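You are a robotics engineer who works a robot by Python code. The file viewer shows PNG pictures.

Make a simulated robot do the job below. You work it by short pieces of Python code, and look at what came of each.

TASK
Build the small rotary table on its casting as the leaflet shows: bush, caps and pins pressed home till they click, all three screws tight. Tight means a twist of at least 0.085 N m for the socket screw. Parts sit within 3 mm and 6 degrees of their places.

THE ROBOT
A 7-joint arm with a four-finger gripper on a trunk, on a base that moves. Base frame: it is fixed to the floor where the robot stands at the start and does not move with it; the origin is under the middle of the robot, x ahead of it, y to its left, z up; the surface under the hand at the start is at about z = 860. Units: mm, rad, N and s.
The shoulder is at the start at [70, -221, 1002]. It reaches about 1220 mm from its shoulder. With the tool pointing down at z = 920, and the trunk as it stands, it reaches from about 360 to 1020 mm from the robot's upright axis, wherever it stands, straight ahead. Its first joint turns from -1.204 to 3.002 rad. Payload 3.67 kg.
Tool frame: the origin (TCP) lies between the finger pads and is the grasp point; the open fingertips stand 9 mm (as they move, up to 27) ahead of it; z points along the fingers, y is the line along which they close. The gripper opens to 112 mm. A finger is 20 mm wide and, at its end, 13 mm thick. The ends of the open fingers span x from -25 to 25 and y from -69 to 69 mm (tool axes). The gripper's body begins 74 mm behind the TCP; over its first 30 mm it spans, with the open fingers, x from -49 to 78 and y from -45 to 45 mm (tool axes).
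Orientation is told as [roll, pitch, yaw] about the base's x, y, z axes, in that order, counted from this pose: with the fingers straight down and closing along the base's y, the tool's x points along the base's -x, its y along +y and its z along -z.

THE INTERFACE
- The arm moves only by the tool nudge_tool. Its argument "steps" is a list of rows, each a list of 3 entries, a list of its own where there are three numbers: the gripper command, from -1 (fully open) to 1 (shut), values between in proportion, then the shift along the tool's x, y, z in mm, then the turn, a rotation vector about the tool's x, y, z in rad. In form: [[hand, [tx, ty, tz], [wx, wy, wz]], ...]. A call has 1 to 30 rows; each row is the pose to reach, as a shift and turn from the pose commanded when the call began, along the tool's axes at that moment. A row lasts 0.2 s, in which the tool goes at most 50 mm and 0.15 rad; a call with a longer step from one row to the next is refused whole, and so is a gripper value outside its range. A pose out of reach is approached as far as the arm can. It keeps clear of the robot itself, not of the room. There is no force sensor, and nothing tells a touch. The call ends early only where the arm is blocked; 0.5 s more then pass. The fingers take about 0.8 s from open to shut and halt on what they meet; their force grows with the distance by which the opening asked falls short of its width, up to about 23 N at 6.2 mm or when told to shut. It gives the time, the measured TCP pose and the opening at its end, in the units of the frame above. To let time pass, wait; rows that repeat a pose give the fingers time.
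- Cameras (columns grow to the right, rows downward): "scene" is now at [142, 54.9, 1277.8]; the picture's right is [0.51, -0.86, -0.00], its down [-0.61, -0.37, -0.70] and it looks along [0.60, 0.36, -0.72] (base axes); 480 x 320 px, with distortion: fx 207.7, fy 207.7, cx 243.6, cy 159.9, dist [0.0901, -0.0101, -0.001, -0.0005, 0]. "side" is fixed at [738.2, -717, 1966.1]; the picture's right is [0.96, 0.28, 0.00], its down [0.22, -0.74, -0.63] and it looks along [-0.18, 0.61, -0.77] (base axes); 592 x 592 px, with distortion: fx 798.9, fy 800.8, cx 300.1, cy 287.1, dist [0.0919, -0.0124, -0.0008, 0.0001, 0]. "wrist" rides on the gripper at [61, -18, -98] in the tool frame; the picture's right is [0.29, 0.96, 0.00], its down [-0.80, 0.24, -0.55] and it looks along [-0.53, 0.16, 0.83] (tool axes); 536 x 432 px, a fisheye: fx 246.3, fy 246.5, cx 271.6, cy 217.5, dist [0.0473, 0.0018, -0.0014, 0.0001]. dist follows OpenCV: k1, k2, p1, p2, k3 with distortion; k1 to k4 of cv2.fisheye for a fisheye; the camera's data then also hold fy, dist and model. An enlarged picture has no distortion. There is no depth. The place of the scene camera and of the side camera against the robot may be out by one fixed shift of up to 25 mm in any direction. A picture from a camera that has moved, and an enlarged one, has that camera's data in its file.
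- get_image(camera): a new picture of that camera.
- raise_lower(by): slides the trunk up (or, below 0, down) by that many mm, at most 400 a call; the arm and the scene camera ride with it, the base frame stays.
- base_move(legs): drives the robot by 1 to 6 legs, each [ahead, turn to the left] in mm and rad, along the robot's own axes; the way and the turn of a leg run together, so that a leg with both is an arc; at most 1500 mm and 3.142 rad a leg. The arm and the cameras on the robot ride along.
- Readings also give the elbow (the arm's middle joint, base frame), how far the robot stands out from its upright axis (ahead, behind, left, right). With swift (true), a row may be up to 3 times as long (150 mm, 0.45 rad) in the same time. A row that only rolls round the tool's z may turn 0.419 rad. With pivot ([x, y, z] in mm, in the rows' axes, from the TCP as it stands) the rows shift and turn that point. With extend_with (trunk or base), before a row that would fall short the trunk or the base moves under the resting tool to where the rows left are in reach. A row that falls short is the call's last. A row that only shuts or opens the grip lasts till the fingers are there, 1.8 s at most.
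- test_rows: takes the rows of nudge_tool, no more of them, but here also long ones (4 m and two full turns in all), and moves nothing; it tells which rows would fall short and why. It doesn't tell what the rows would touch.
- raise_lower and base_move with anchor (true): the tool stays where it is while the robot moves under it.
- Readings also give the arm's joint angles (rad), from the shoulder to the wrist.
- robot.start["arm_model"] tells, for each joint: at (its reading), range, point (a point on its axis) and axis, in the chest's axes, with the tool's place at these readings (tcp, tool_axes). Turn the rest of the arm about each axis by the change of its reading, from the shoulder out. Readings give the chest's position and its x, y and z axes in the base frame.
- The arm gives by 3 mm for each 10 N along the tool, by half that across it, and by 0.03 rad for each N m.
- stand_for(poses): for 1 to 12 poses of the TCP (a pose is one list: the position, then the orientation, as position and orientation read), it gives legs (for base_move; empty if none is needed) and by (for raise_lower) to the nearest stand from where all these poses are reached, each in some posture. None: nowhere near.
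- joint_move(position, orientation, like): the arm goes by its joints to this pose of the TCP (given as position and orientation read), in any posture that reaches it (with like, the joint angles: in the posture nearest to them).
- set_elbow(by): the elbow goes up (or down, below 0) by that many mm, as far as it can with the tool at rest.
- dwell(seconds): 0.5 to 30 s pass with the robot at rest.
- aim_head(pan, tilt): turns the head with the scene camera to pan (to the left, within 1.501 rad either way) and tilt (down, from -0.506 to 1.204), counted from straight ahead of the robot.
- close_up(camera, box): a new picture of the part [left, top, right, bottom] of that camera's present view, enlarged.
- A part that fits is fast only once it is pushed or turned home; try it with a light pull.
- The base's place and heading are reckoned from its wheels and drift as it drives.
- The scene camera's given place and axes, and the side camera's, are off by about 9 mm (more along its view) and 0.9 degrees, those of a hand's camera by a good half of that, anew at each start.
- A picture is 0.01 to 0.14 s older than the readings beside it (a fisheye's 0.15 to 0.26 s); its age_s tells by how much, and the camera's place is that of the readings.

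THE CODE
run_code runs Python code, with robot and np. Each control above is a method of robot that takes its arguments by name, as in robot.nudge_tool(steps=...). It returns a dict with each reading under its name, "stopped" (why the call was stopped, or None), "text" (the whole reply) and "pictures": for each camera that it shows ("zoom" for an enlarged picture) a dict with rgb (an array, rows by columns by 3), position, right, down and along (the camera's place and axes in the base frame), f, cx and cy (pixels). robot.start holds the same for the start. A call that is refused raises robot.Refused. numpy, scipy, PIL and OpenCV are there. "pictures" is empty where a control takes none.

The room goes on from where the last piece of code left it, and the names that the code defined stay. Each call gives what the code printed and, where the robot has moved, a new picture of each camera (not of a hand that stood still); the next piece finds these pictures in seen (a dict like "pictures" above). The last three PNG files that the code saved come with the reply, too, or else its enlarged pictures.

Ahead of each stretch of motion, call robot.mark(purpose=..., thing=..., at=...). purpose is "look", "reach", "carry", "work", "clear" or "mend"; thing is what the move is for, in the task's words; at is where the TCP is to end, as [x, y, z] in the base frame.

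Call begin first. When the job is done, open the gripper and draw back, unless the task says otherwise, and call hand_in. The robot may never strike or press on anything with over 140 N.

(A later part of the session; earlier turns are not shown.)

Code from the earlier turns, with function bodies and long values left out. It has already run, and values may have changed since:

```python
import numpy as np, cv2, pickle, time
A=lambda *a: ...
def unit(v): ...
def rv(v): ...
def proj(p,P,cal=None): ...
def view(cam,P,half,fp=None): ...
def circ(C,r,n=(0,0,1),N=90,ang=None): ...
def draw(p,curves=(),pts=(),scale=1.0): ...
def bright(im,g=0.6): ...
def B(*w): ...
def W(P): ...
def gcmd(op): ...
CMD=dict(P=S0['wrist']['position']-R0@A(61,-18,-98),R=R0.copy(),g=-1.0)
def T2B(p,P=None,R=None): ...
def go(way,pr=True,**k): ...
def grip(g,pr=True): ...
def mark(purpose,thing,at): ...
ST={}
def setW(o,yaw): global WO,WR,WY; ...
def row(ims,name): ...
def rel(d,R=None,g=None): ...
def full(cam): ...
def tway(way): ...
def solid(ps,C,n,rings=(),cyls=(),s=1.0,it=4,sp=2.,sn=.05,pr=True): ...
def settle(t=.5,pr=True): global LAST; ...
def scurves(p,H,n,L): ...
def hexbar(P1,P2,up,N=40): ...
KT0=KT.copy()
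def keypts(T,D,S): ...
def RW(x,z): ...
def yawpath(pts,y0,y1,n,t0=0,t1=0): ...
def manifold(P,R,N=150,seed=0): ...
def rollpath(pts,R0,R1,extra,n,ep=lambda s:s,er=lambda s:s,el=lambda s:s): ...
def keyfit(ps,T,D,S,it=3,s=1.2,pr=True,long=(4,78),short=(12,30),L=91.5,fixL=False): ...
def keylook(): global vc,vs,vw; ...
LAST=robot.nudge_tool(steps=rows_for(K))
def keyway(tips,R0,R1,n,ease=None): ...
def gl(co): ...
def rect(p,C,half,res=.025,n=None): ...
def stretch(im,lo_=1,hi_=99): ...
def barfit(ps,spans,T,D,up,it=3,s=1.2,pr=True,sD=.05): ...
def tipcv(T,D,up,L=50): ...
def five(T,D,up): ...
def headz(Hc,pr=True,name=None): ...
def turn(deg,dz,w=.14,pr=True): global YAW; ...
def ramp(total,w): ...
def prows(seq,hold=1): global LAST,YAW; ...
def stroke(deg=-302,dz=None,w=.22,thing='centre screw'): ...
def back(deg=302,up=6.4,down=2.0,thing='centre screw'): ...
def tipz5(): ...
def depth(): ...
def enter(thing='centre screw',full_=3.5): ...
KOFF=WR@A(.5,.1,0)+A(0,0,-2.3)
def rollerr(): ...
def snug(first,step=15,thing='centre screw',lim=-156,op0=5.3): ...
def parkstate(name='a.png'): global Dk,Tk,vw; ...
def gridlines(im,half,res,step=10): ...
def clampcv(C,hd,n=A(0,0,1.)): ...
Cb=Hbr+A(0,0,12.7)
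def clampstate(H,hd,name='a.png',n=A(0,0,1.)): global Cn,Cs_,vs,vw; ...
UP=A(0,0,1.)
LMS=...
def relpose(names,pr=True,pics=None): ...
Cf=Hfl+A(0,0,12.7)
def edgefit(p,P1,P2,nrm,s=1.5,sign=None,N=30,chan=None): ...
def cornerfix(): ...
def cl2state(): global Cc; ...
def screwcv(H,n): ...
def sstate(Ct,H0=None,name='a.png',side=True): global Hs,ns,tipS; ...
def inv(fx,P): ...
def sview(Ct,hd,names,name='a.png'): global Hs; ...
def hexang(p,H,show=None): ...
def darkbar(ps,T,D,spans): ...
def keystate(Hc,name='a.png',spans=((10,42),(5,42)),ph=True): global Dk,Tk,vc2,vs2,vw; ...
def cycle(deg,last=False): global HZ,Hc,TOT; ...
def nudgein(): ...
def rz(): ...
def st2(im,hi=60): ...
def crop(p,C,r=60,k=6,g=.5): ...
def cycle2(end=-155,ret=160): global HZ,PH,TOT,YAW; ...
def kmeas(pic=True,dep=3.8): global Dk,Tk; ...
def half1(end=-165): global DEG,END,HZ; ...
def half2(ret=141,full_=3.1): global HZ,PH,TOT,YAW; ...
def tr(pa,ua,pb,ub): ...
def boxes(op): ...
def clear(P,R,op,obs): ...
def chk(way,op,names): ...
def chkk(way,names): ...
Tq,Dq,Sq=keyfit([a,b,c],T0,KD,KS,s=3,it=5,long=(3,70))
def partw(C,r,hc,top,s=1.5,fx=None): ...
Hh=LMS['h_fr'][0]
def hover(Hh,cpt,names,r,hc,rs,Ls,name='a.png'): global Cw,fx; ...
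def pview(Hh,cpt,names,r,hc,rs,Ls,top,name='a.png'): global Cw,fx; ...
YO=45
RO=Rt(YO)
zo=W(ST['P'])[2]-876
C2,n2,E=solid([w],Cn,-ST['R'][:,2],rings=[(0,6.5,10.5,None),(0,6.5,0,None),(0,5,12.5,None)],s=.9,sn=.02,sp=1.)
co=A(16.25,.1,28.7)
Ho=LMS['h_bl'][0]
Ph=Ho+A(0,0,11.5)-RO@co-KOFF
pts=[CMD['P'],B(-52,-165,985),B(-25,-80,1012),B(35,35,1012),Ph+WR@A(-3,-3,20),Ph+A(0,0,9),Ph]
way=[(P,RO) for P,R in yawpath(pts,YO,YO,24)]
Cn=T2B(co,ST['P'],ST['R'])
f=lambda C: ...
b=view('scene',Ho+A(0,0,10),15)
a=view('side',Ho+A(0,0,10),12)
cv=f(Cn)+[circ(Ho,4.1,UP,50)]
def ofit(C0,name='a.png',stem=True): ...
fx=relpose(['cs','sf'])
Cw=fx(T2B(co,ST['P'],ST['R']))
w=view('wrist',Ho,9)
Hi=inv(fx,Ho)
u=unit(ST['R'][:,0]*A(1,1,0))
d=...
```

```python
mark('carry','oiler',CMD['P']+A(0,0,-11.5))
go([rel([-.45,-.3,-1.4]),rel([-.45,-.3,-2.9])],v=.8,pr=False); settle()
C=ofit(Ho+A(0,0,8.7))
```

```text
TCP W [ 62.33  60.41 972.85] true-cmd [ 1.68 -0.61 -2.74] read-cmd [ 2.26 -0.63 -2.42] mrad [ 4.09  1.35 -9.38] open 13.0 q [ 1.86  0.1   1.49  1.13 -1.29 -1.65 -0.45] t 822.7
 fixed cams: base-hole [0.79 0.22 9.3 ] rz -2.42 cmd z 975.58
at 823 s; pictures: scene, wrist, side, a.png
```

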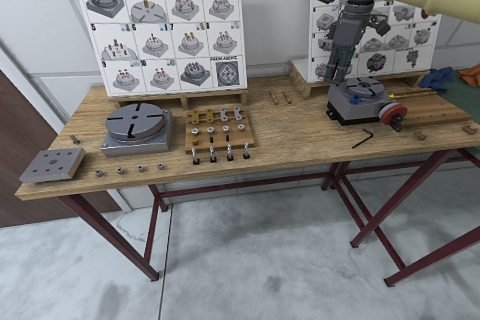

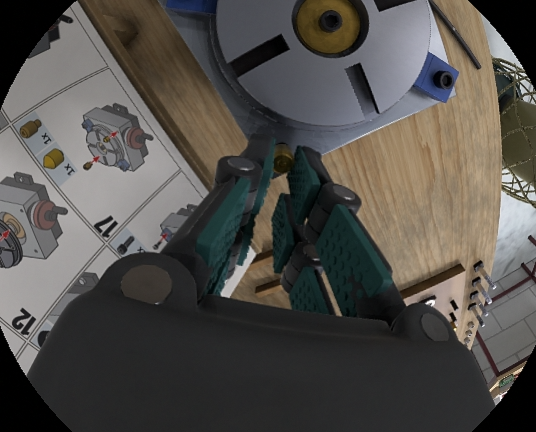

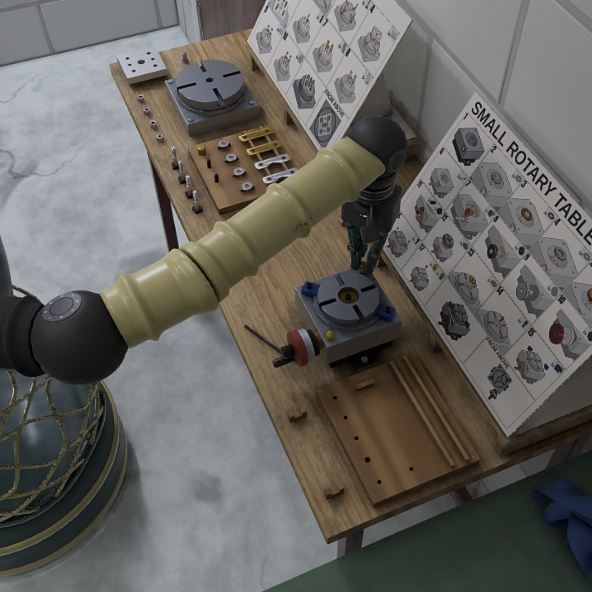

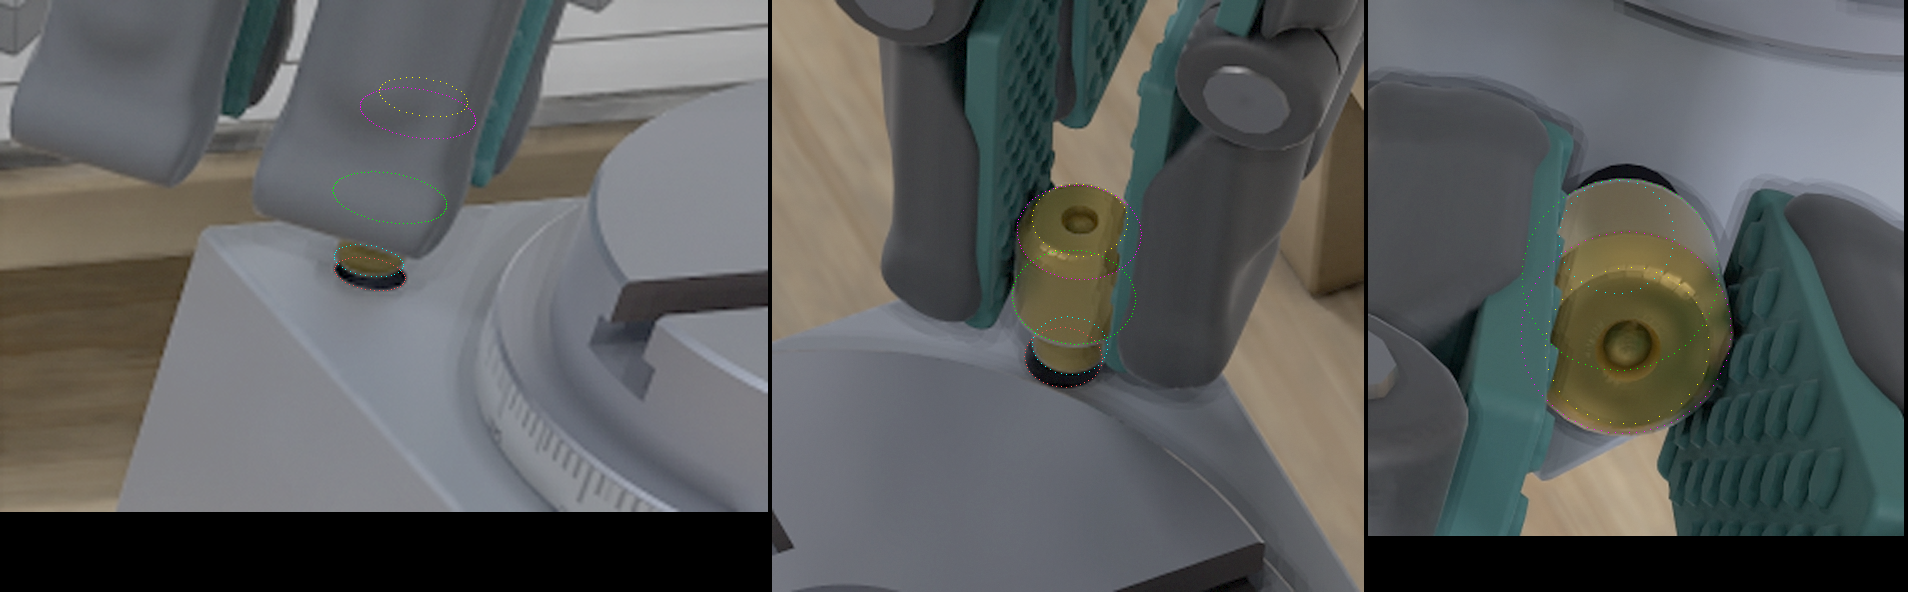

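```python
go([rel([-.45,-.12,-.9]),rel([-.55,-.15,-2.7])],v=.55,pr=False); settle()
C=ofit(Ho+A(0,0,6.5),stem=False)
```

```text
TCP W [ 61.22  60.38 969.61] true-cmd [ 1.12 -0.5  -3.28] read-cmd [ 0.4   0.22 -2.12] mrad [ 4.18 -0.44 -5.21] open 13.0 q [ 1.86  0.11  1.49  1.13 -1.29 -1.64 -0.45] t 824.7
 fixed cams: base-hole [ 14.78  27.21 -29.01] rz -2.12 cmd z 972.88
at 825 s; pictures: scene, wrist, side, a.png
```

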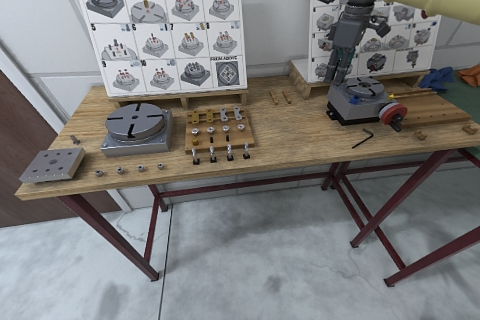

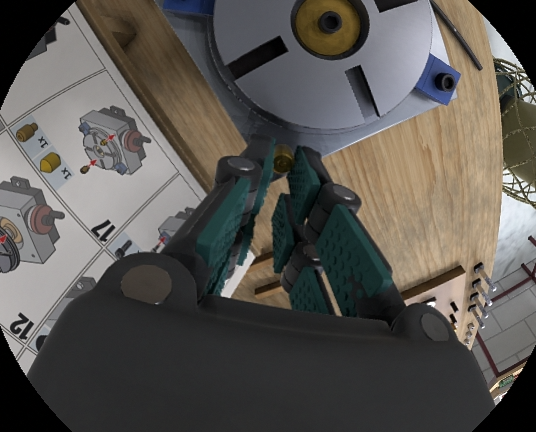

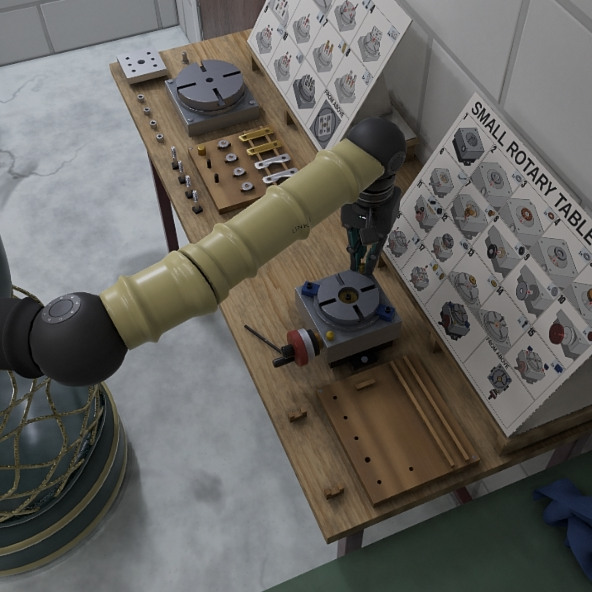

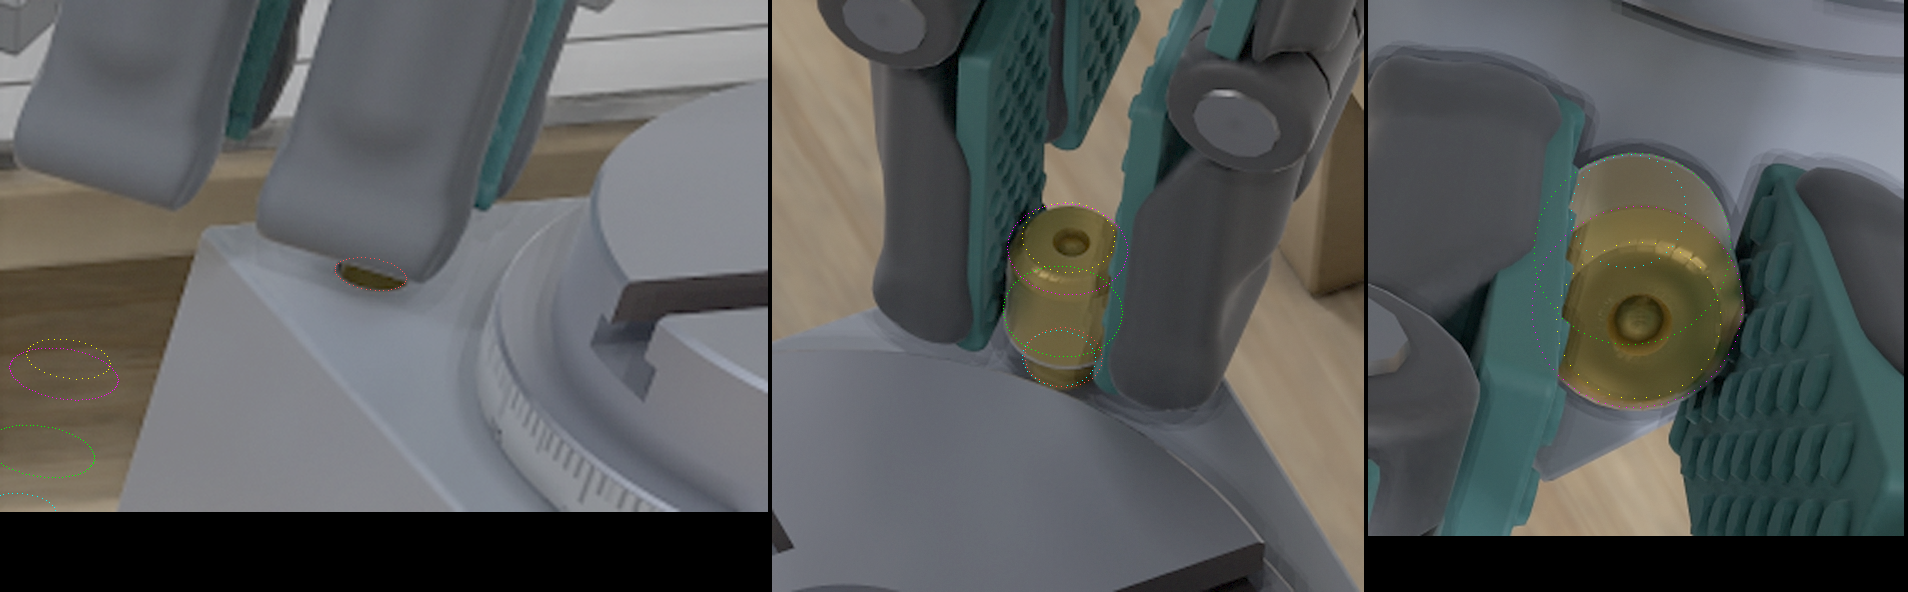

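```python
def oz(z0,name=None):
    a=view('side',Ho+A(0,0,9),11); g=cv2.GaussianBlur(a['rgb'].astype(np.float32).mean(2),(0,0),.8)
    zs=np.arange(z0-2.5,z0+2.5,.05); sc=[]; aa=np.radians(np.arange(0,360,6)); dirs=np.cos(aa)[:,None]*WR[:,0]+np.sin(aa)[:,None]*WR[:,1]
    for z in zs:
        f=lambda r:cv2.remap(g,*(proj(a,Ho+A(0,0,z+12.5)+dirs*r).T.astype(np.float32)[:,None]),cv2.INTER_LINEAR)[0]
        sc.append(np.mean(f(2.3)-f(1.55)))
    z=zs[int(np.argmax(sc))]; C=Ho+A(0,0,z); print(' base z',round(z,2),'rz',round(rz(),2),'cmd z',round(W(CMD['P'])[2],2),'open',LAST['opening'])
    cv=[circ(C,6.5,UP,90),circ(C+10.5*UP,6.5,UP,90),circ(C+12.5*UP,5,UP,40),circ(C+12.5*UP,1.9,UP,20)]
    w=view('wrist',Ho+A(0,0,7),16)
    if name: row([draw(dict(a,rgb=bright(a['rgb'],.6)),cv,scale=1.3),bright(w['rgb'],.7),bright(view('scene',Ho+A(0,0,5),11)['rgb'],.6)],name)
    return z
z=oz(6.3)
mark('work','oiler',CMD['P']+A(0,0,-z-5))
go([rel([0,0,-z+.5]),rel([0,0,-z-2.5])],v=1.3,pr=False); settle(pr=False); z=oz(.8,'b.png')
go([rel([0,0,-3.0])],v=.9,pr=False); settle(pr=False); z=oz(.5,'a.png')
```

```text
base z 6.15 rz -2.12 cmd z 972.88 open 13.0
 base z 1.0 rz 1.63 cmd z 964.23 open 13.0
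 base z 0.35 rz 2.63 cmd z 961.23 open 13.0
at 829 s; pictures: scene, wrist, side, b.png, a.png
```

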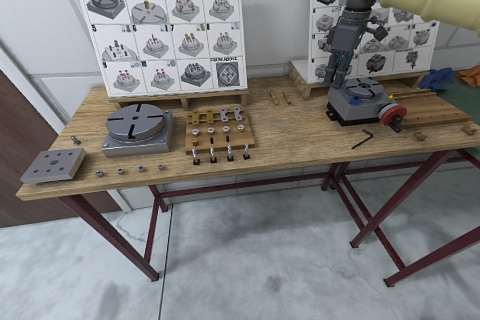

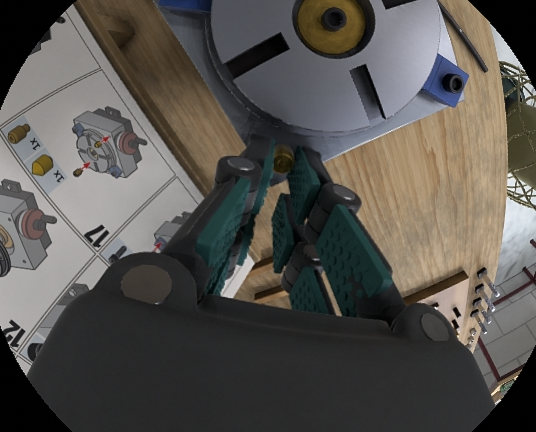

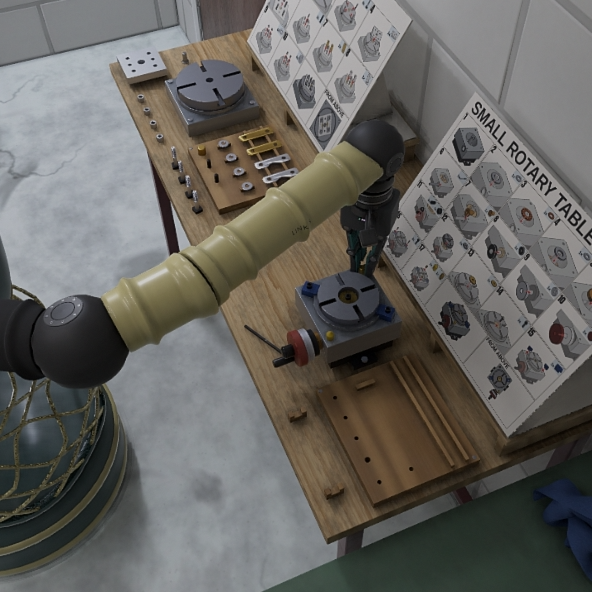

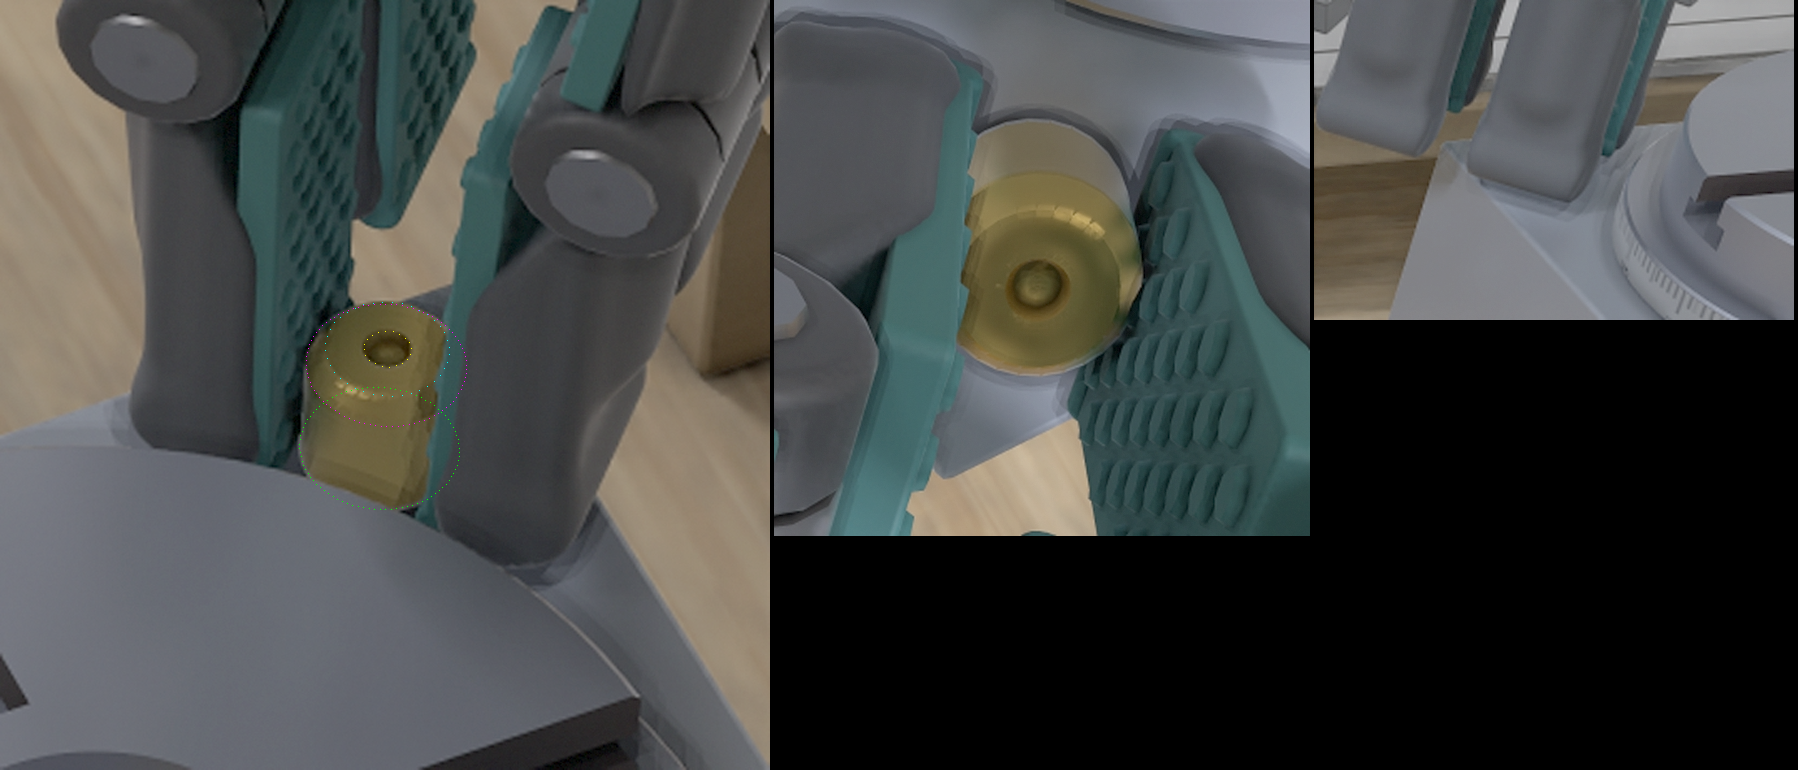

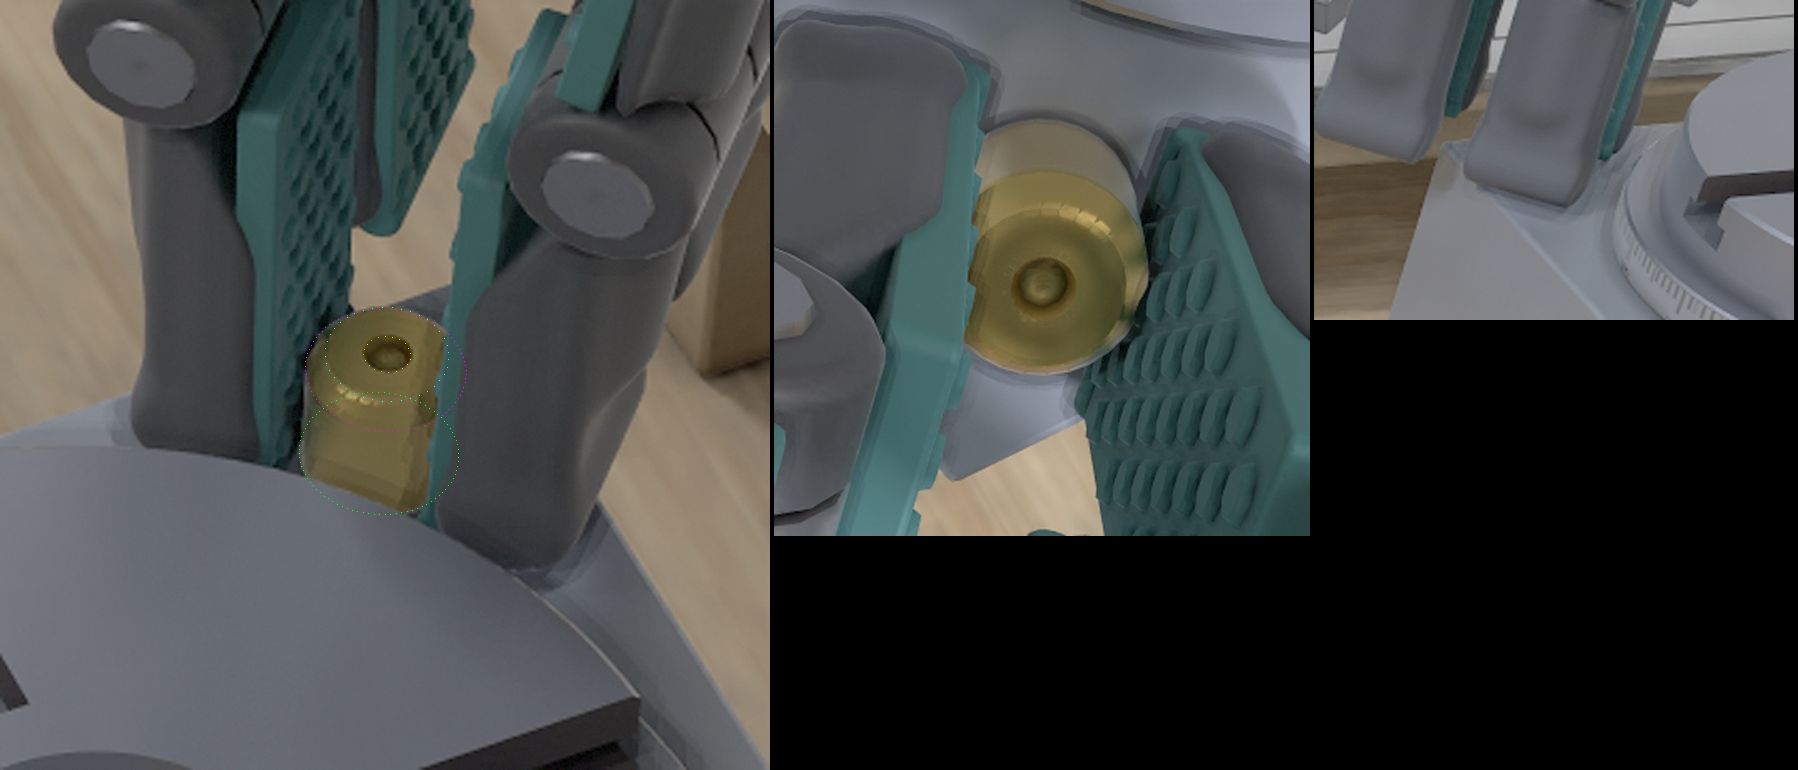

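```python
go([rel([0,0,-1.8])],v=.8,pr=False); settle(pr=False); z=oz(.3,'b.png')
print('neutral cmd z about',972.88-6.15+z)
```

```text
base z 0.35 rz 4.13 cmd z 959.43 open 13.0
neutral cmd z about 967.08
at 830 s; pictures: scene, wrist, side, b.png
```

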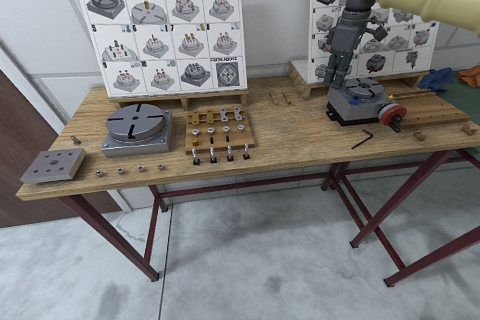

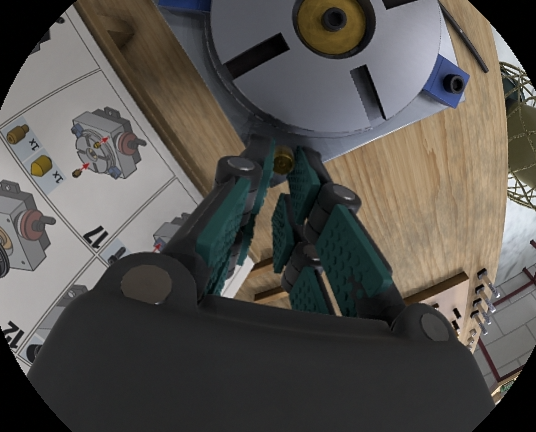

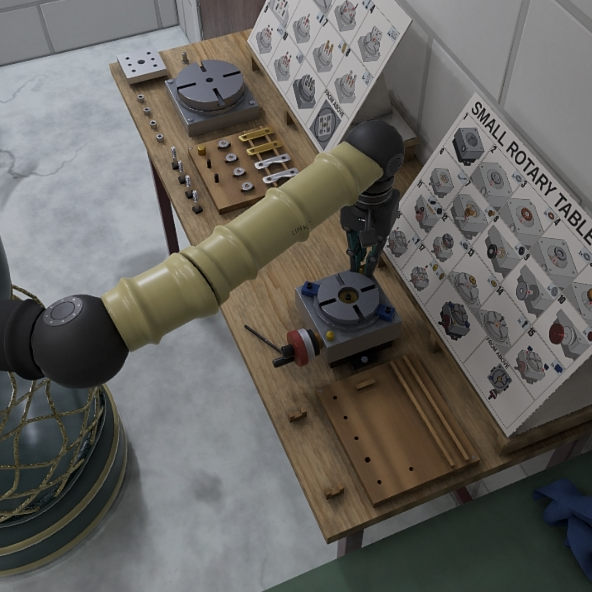

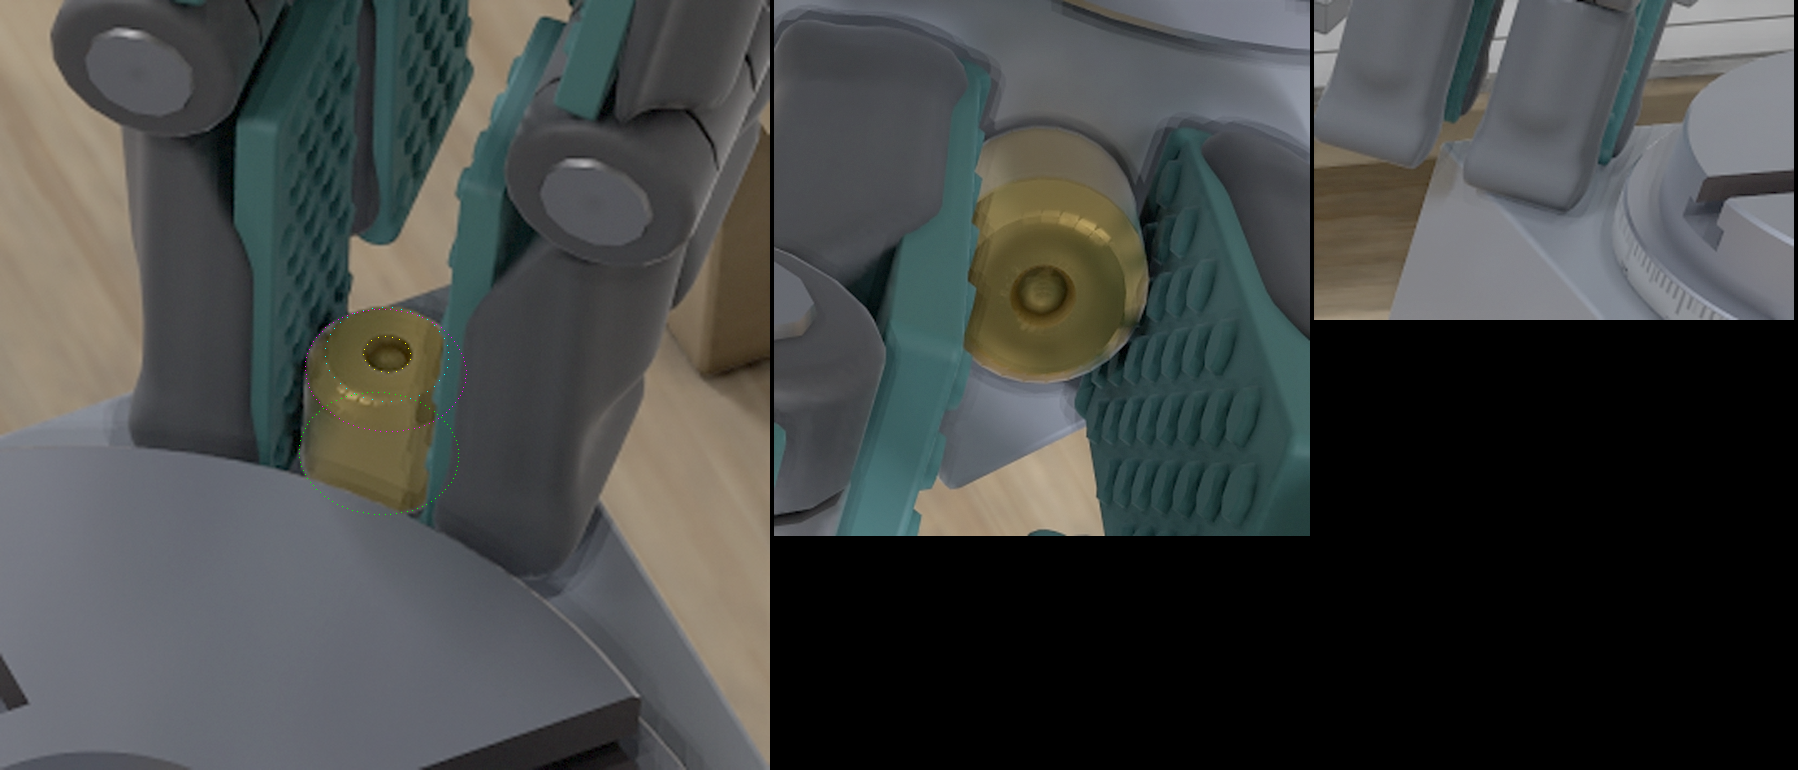

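```python
mark('work','oiler',CMD['P']+A(0,0,9.4))
go([rel([0,0,9.4])],v=2.2,pr=False); settle(pr=False); z=oz(.8,'a.png')
```

```text
base z 0.35 rz -5.17 cmd z 968.83 open 13.0
at 832 s; pictures: scene, wrist, side, a.png
```

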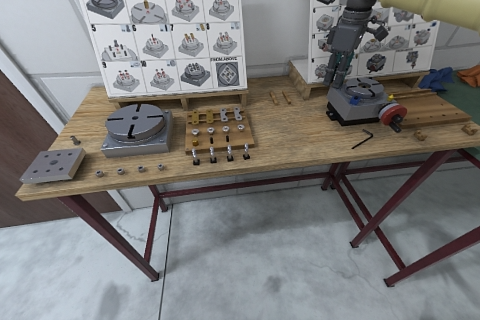

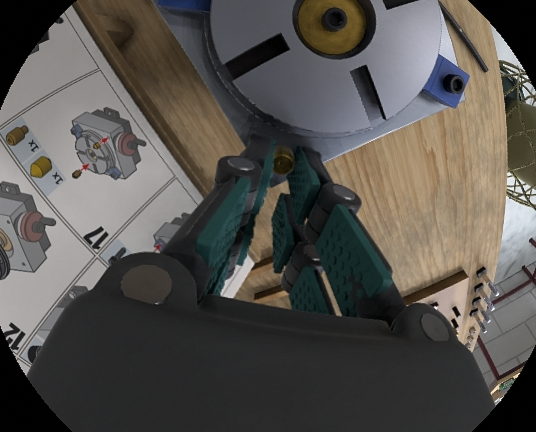

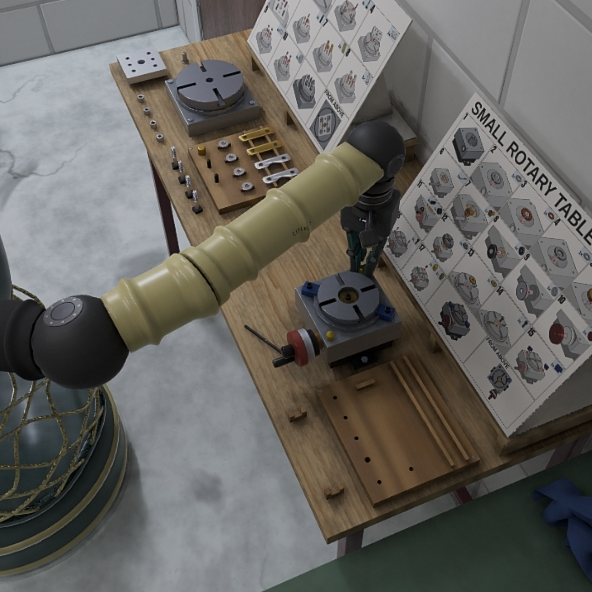

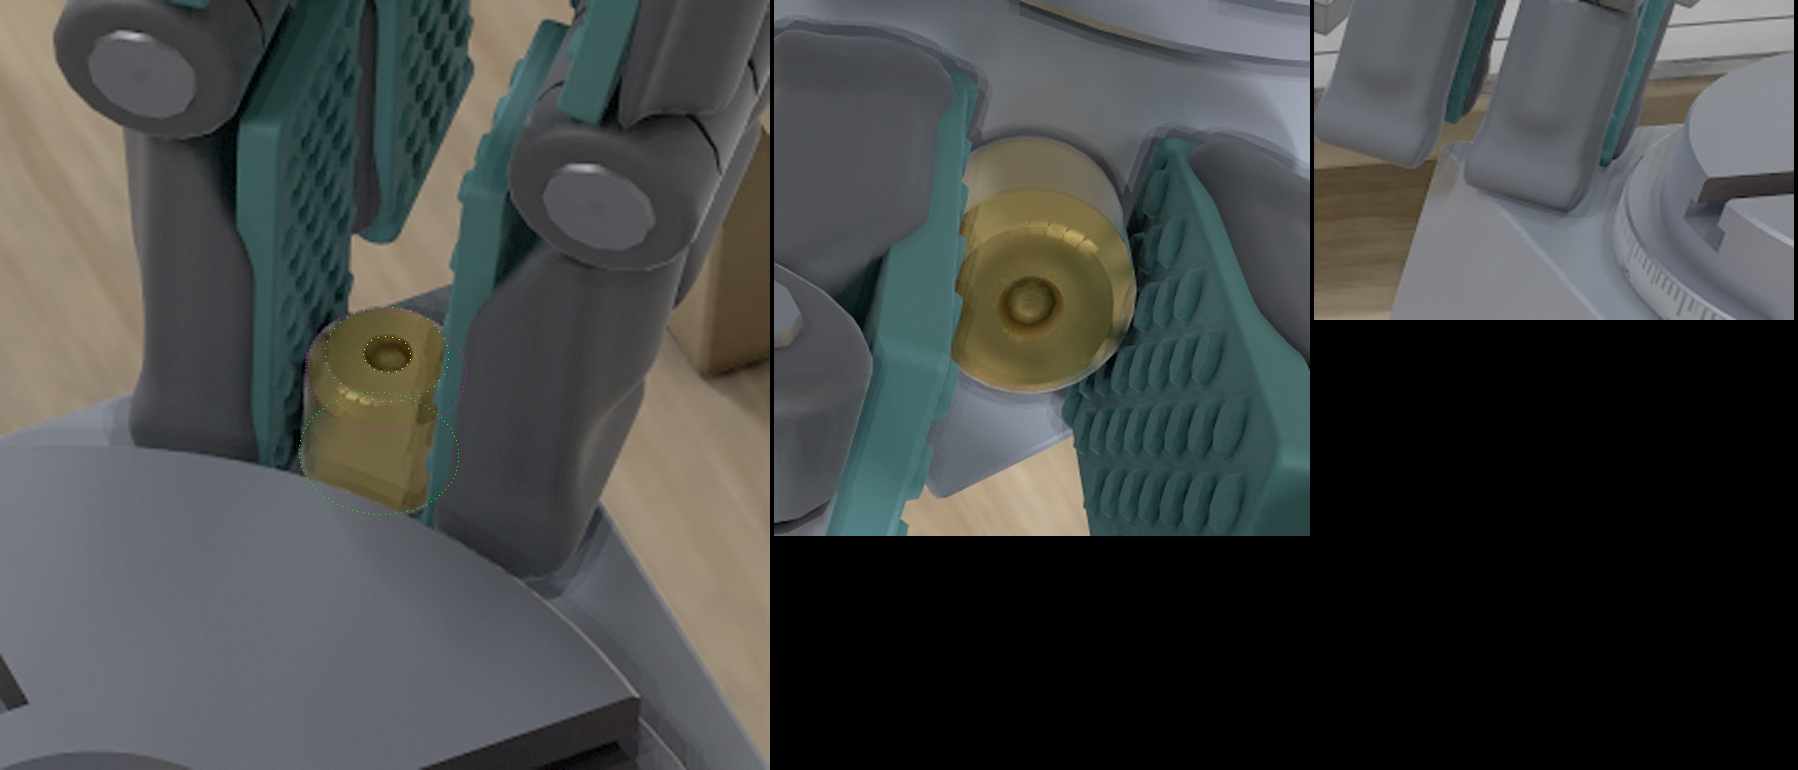

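```python
Pe=B(-40,90,1120)
mark('clear','oiler',Pe)
go([rel([0,0,-2.5])],v=2.5,pr=False); grip(gcmd(19),pr=False)
P1=CMD['P']+A(0,0,26)
way=[(P1,RO,gcmd(19)),(P1+WR@A(-10,3,30),RO,gcmd(40)),(B(5,76,1075),RO,gcmd(85)),(Pe,RO,-1.)]
chk([(w[0]+KOFF,w[1]) for w in way[1:]],112,['table','cast']); print(tway(way))
go(way,v=22,pr=False); settle()
a=view('side',B(-30,-5,925),125); b=view('scene',B(-30,-5,925),140); c=view('wrist',B(-25,-5,940),120)
row([bright(a['rgb'],.75),cv2.resize(bright(b['rgb'],.8),None,fx=1.6,fy=1.6),bright(c['rgb'],.8)],'a.png')
```

```text
table 42.4 at 0 | cast 42.7 at 0 | 
every row is in reach
TCP W [ -39.71   90.76 1116.21] true-cmd [ 0.29  0.76 -3.79] read-cmd [ 0.34  0.58 -1.94] mrad [ 0.75 -0.44 -2.44] open 109.9 q [ 2.06  0.23  1.53  1.35 -1.13 -1.74 -0.34] t 836.4
at 836 s; pictures: scene, wrist, side, a.png
```

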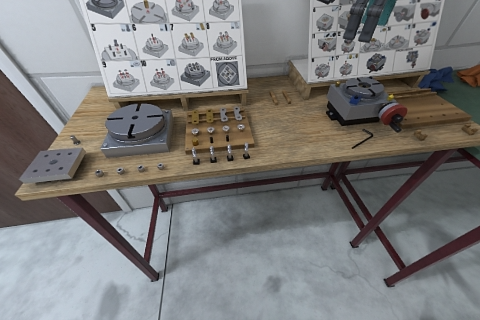

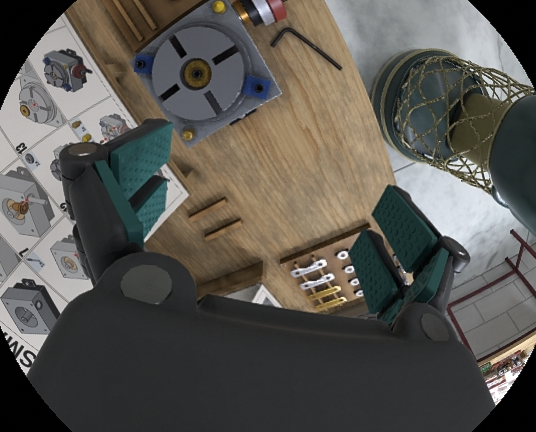

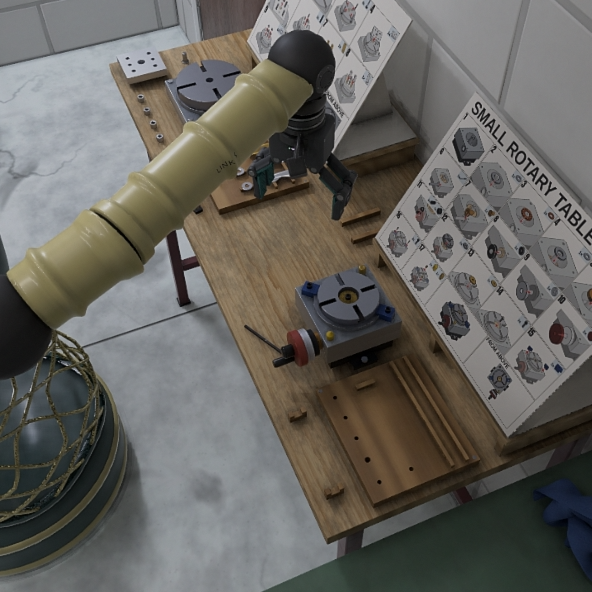

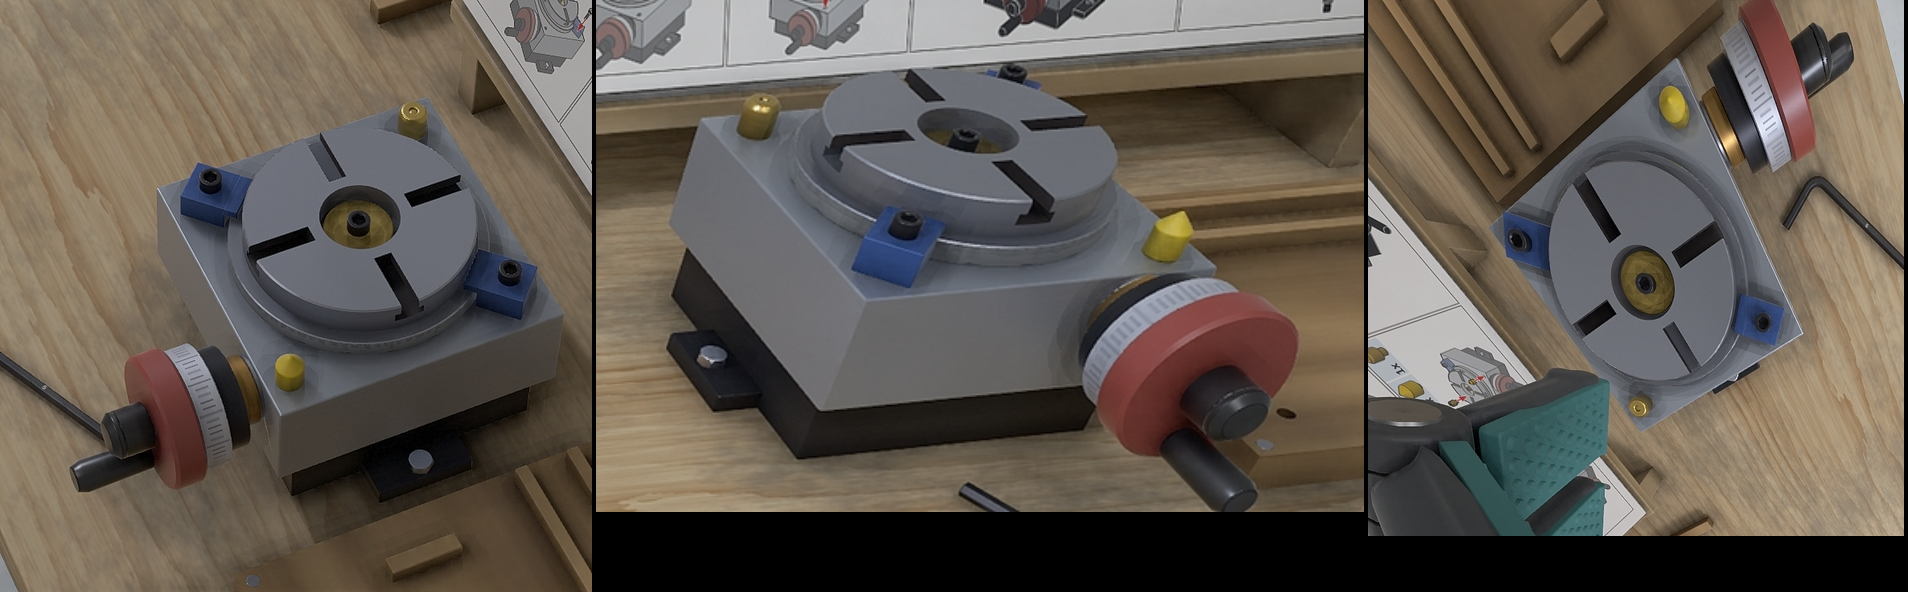

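```python
a=view('side',B(0,0,950),80)
r1=rect(a,B(0,0,958),72); 
ims=[r1 if isinstance(r1,np.ndarray) else r1['rgb']]
# slot edges: offset of each slot wall at two radii -> table angle
for k in range(4):
    u=WR@A(np.cos(k*np.pi/2),np.sin(k*np.pi/2),0); v=np.cross(UP,u); o=[]
    for sg in (1,-1):
        e=[edgefit(a,B(0,0,958)+u*r0+v*sg*4,B(0,0,958)+u*(r0+4)+v*sg*4,v,s=3.0) for r0 in (25,41)]
        o.append(e)
    print(k*90,np.round(o,2).tolist())
cv=clampcv(Cf,-45)+clampcv(Cb,135)+[circ(Hh,6,UP,60),circ(Hh+10*UP,6,UP,60),circ(Ho,6.5,UP,60),circ(Ho+12.5*UP,5,UP,60)]
b=view('scene',Ho+A(0,0,6),12)
row([bright(ims[0],.7),draw(dict(a,rgb=bright(a['rgb'],.7)),cv),draw(dict(b,rgb=bright(b['rgb'],.7)),cv[-2:],scale=1.3)],'a.png')
print('heads',[np.round(A(headz(B(*h),pr=False))+.65,1) for h in ((-47,47,954.7),(47,-47,954.7))])
s0=robot.start['pictures']; s1=robot.get_image(camera='scene')['pictures']['scene']['rgb']
print({k:v['rgb'].shape for k,v in s0.items()})
up=lambda im:cv2.resize(im[60:200,10:270],None,fx=3,fy=3,interpolation=cv2.INTER_CUBIC)
sd=lambda im:cv2.resize(im[30:230,100:330],None,fx=2,fy=2,interpolation=cv2.INTER_CUBIC)
row([up(s0['scene']['rgb']),up(s1)],'b.png')
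row([s0['side']['rgb'],robot.get_image(camera='side')['pictures']['side']['rgb']],'c.png')
```

```text
0 [[-0.2, -0.2], [-0.04, -0.12]]
90 [[-0.6, -0.64], [-0.56, -0.6]]
180 [[-0.2, -0.32], [-0.12, -0.2]]
270 [[0.28, 0.24], [0.36, 0.28]]
heads [array([954.8, 955. ]), array([954.7, 955.1])]
{'scene': (320, 480, 3), 'wrist': (432, 536, 3), 'side': (592, 592, 3)}
at 836 s; pictures: b.png, c.png
```

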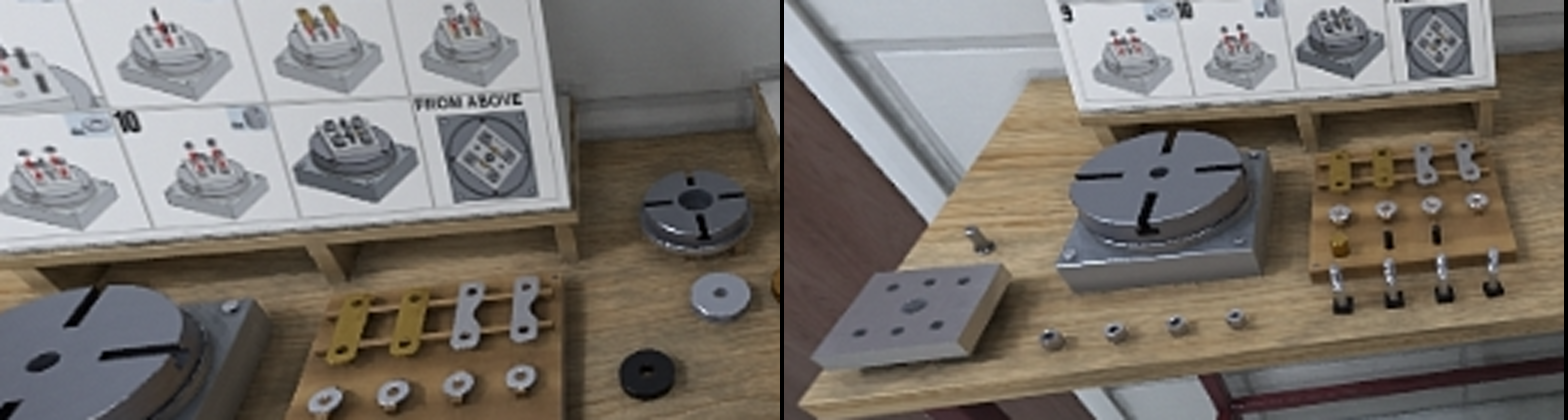

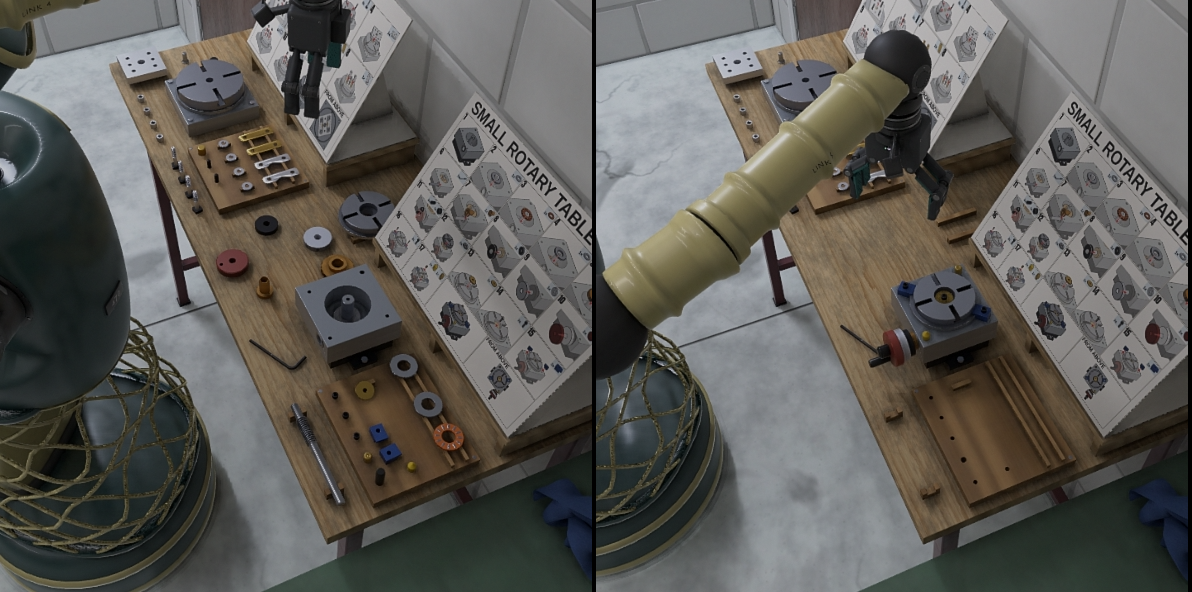

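```python
a=view('side',B(0,0,948),78); b=view('scene',Ho+A(0,0,6),12); c=view('scene',B(-100,-37,921),48)
cv=clampcv(Cf,-45)+clampcv(Cb,135)+[circ(Hh,6,UP,60),circ(Hh+10*UP,6,UP,60),circ(Ho,6.5,UP,60),circ(Ho+12.5*UP,5,UP,60)]
row([draw(dict(a,rgb=bright(a['rgb'],.7)),cv,scale=1.2),draw(dict(b,rgb=bright(b['rgb'],.7)),cv[-2:],scale=1.3),bright(c['rgb'],.75)],'final.png')
print('key moved',np.linalg.norm((Tq-KT0)[:2]).round(1) if np.linalg.norm(Tq-KT0)<100 else None)
```

```text
key moved 30.5
at 836 s; pictures: final.png
```

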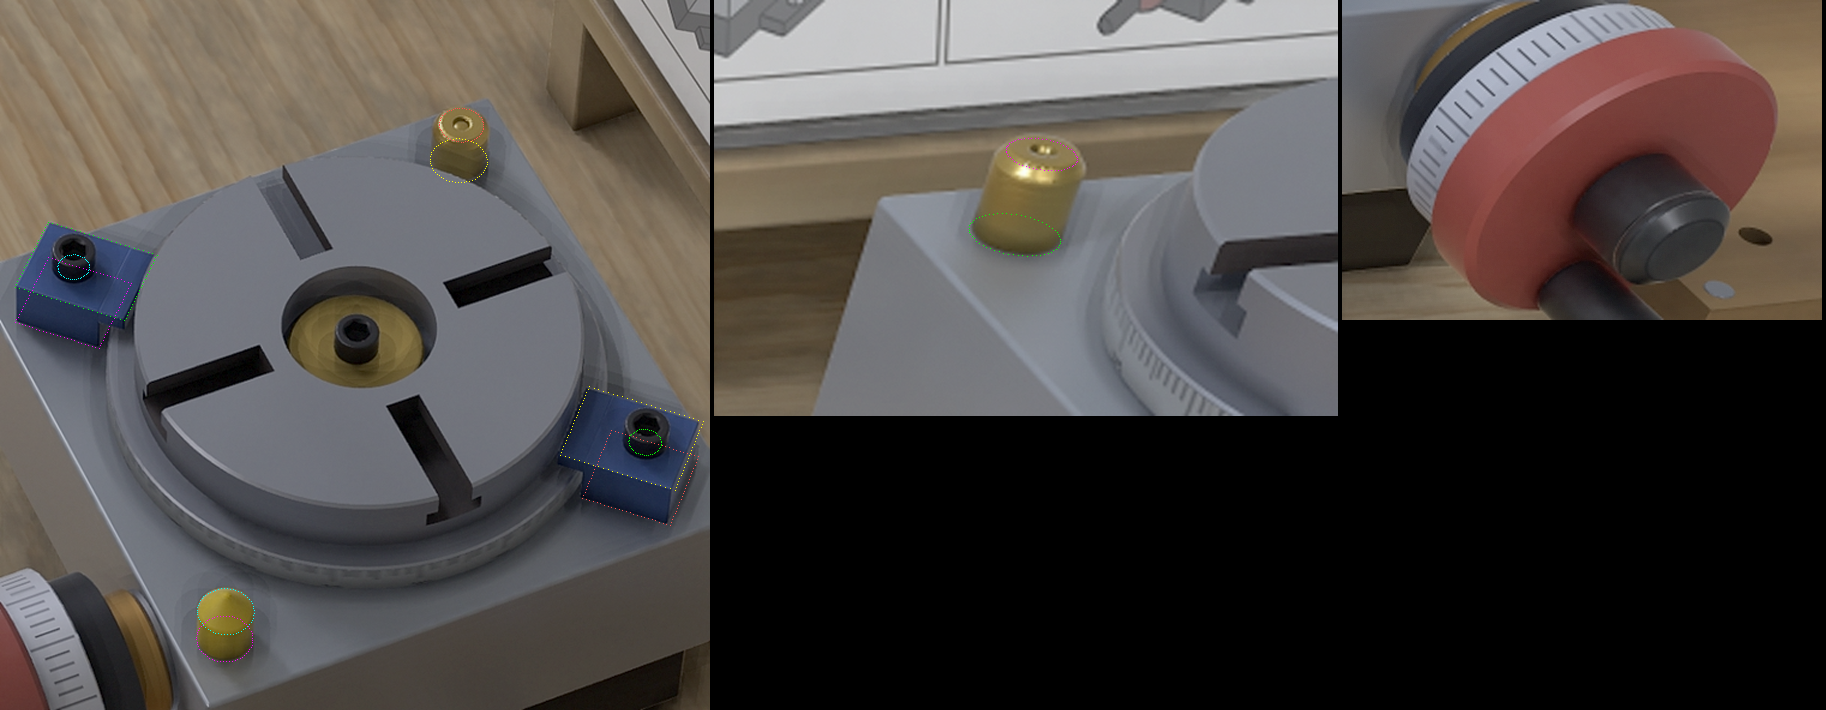

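Request:
hand_in()

```text
Handed in.
```

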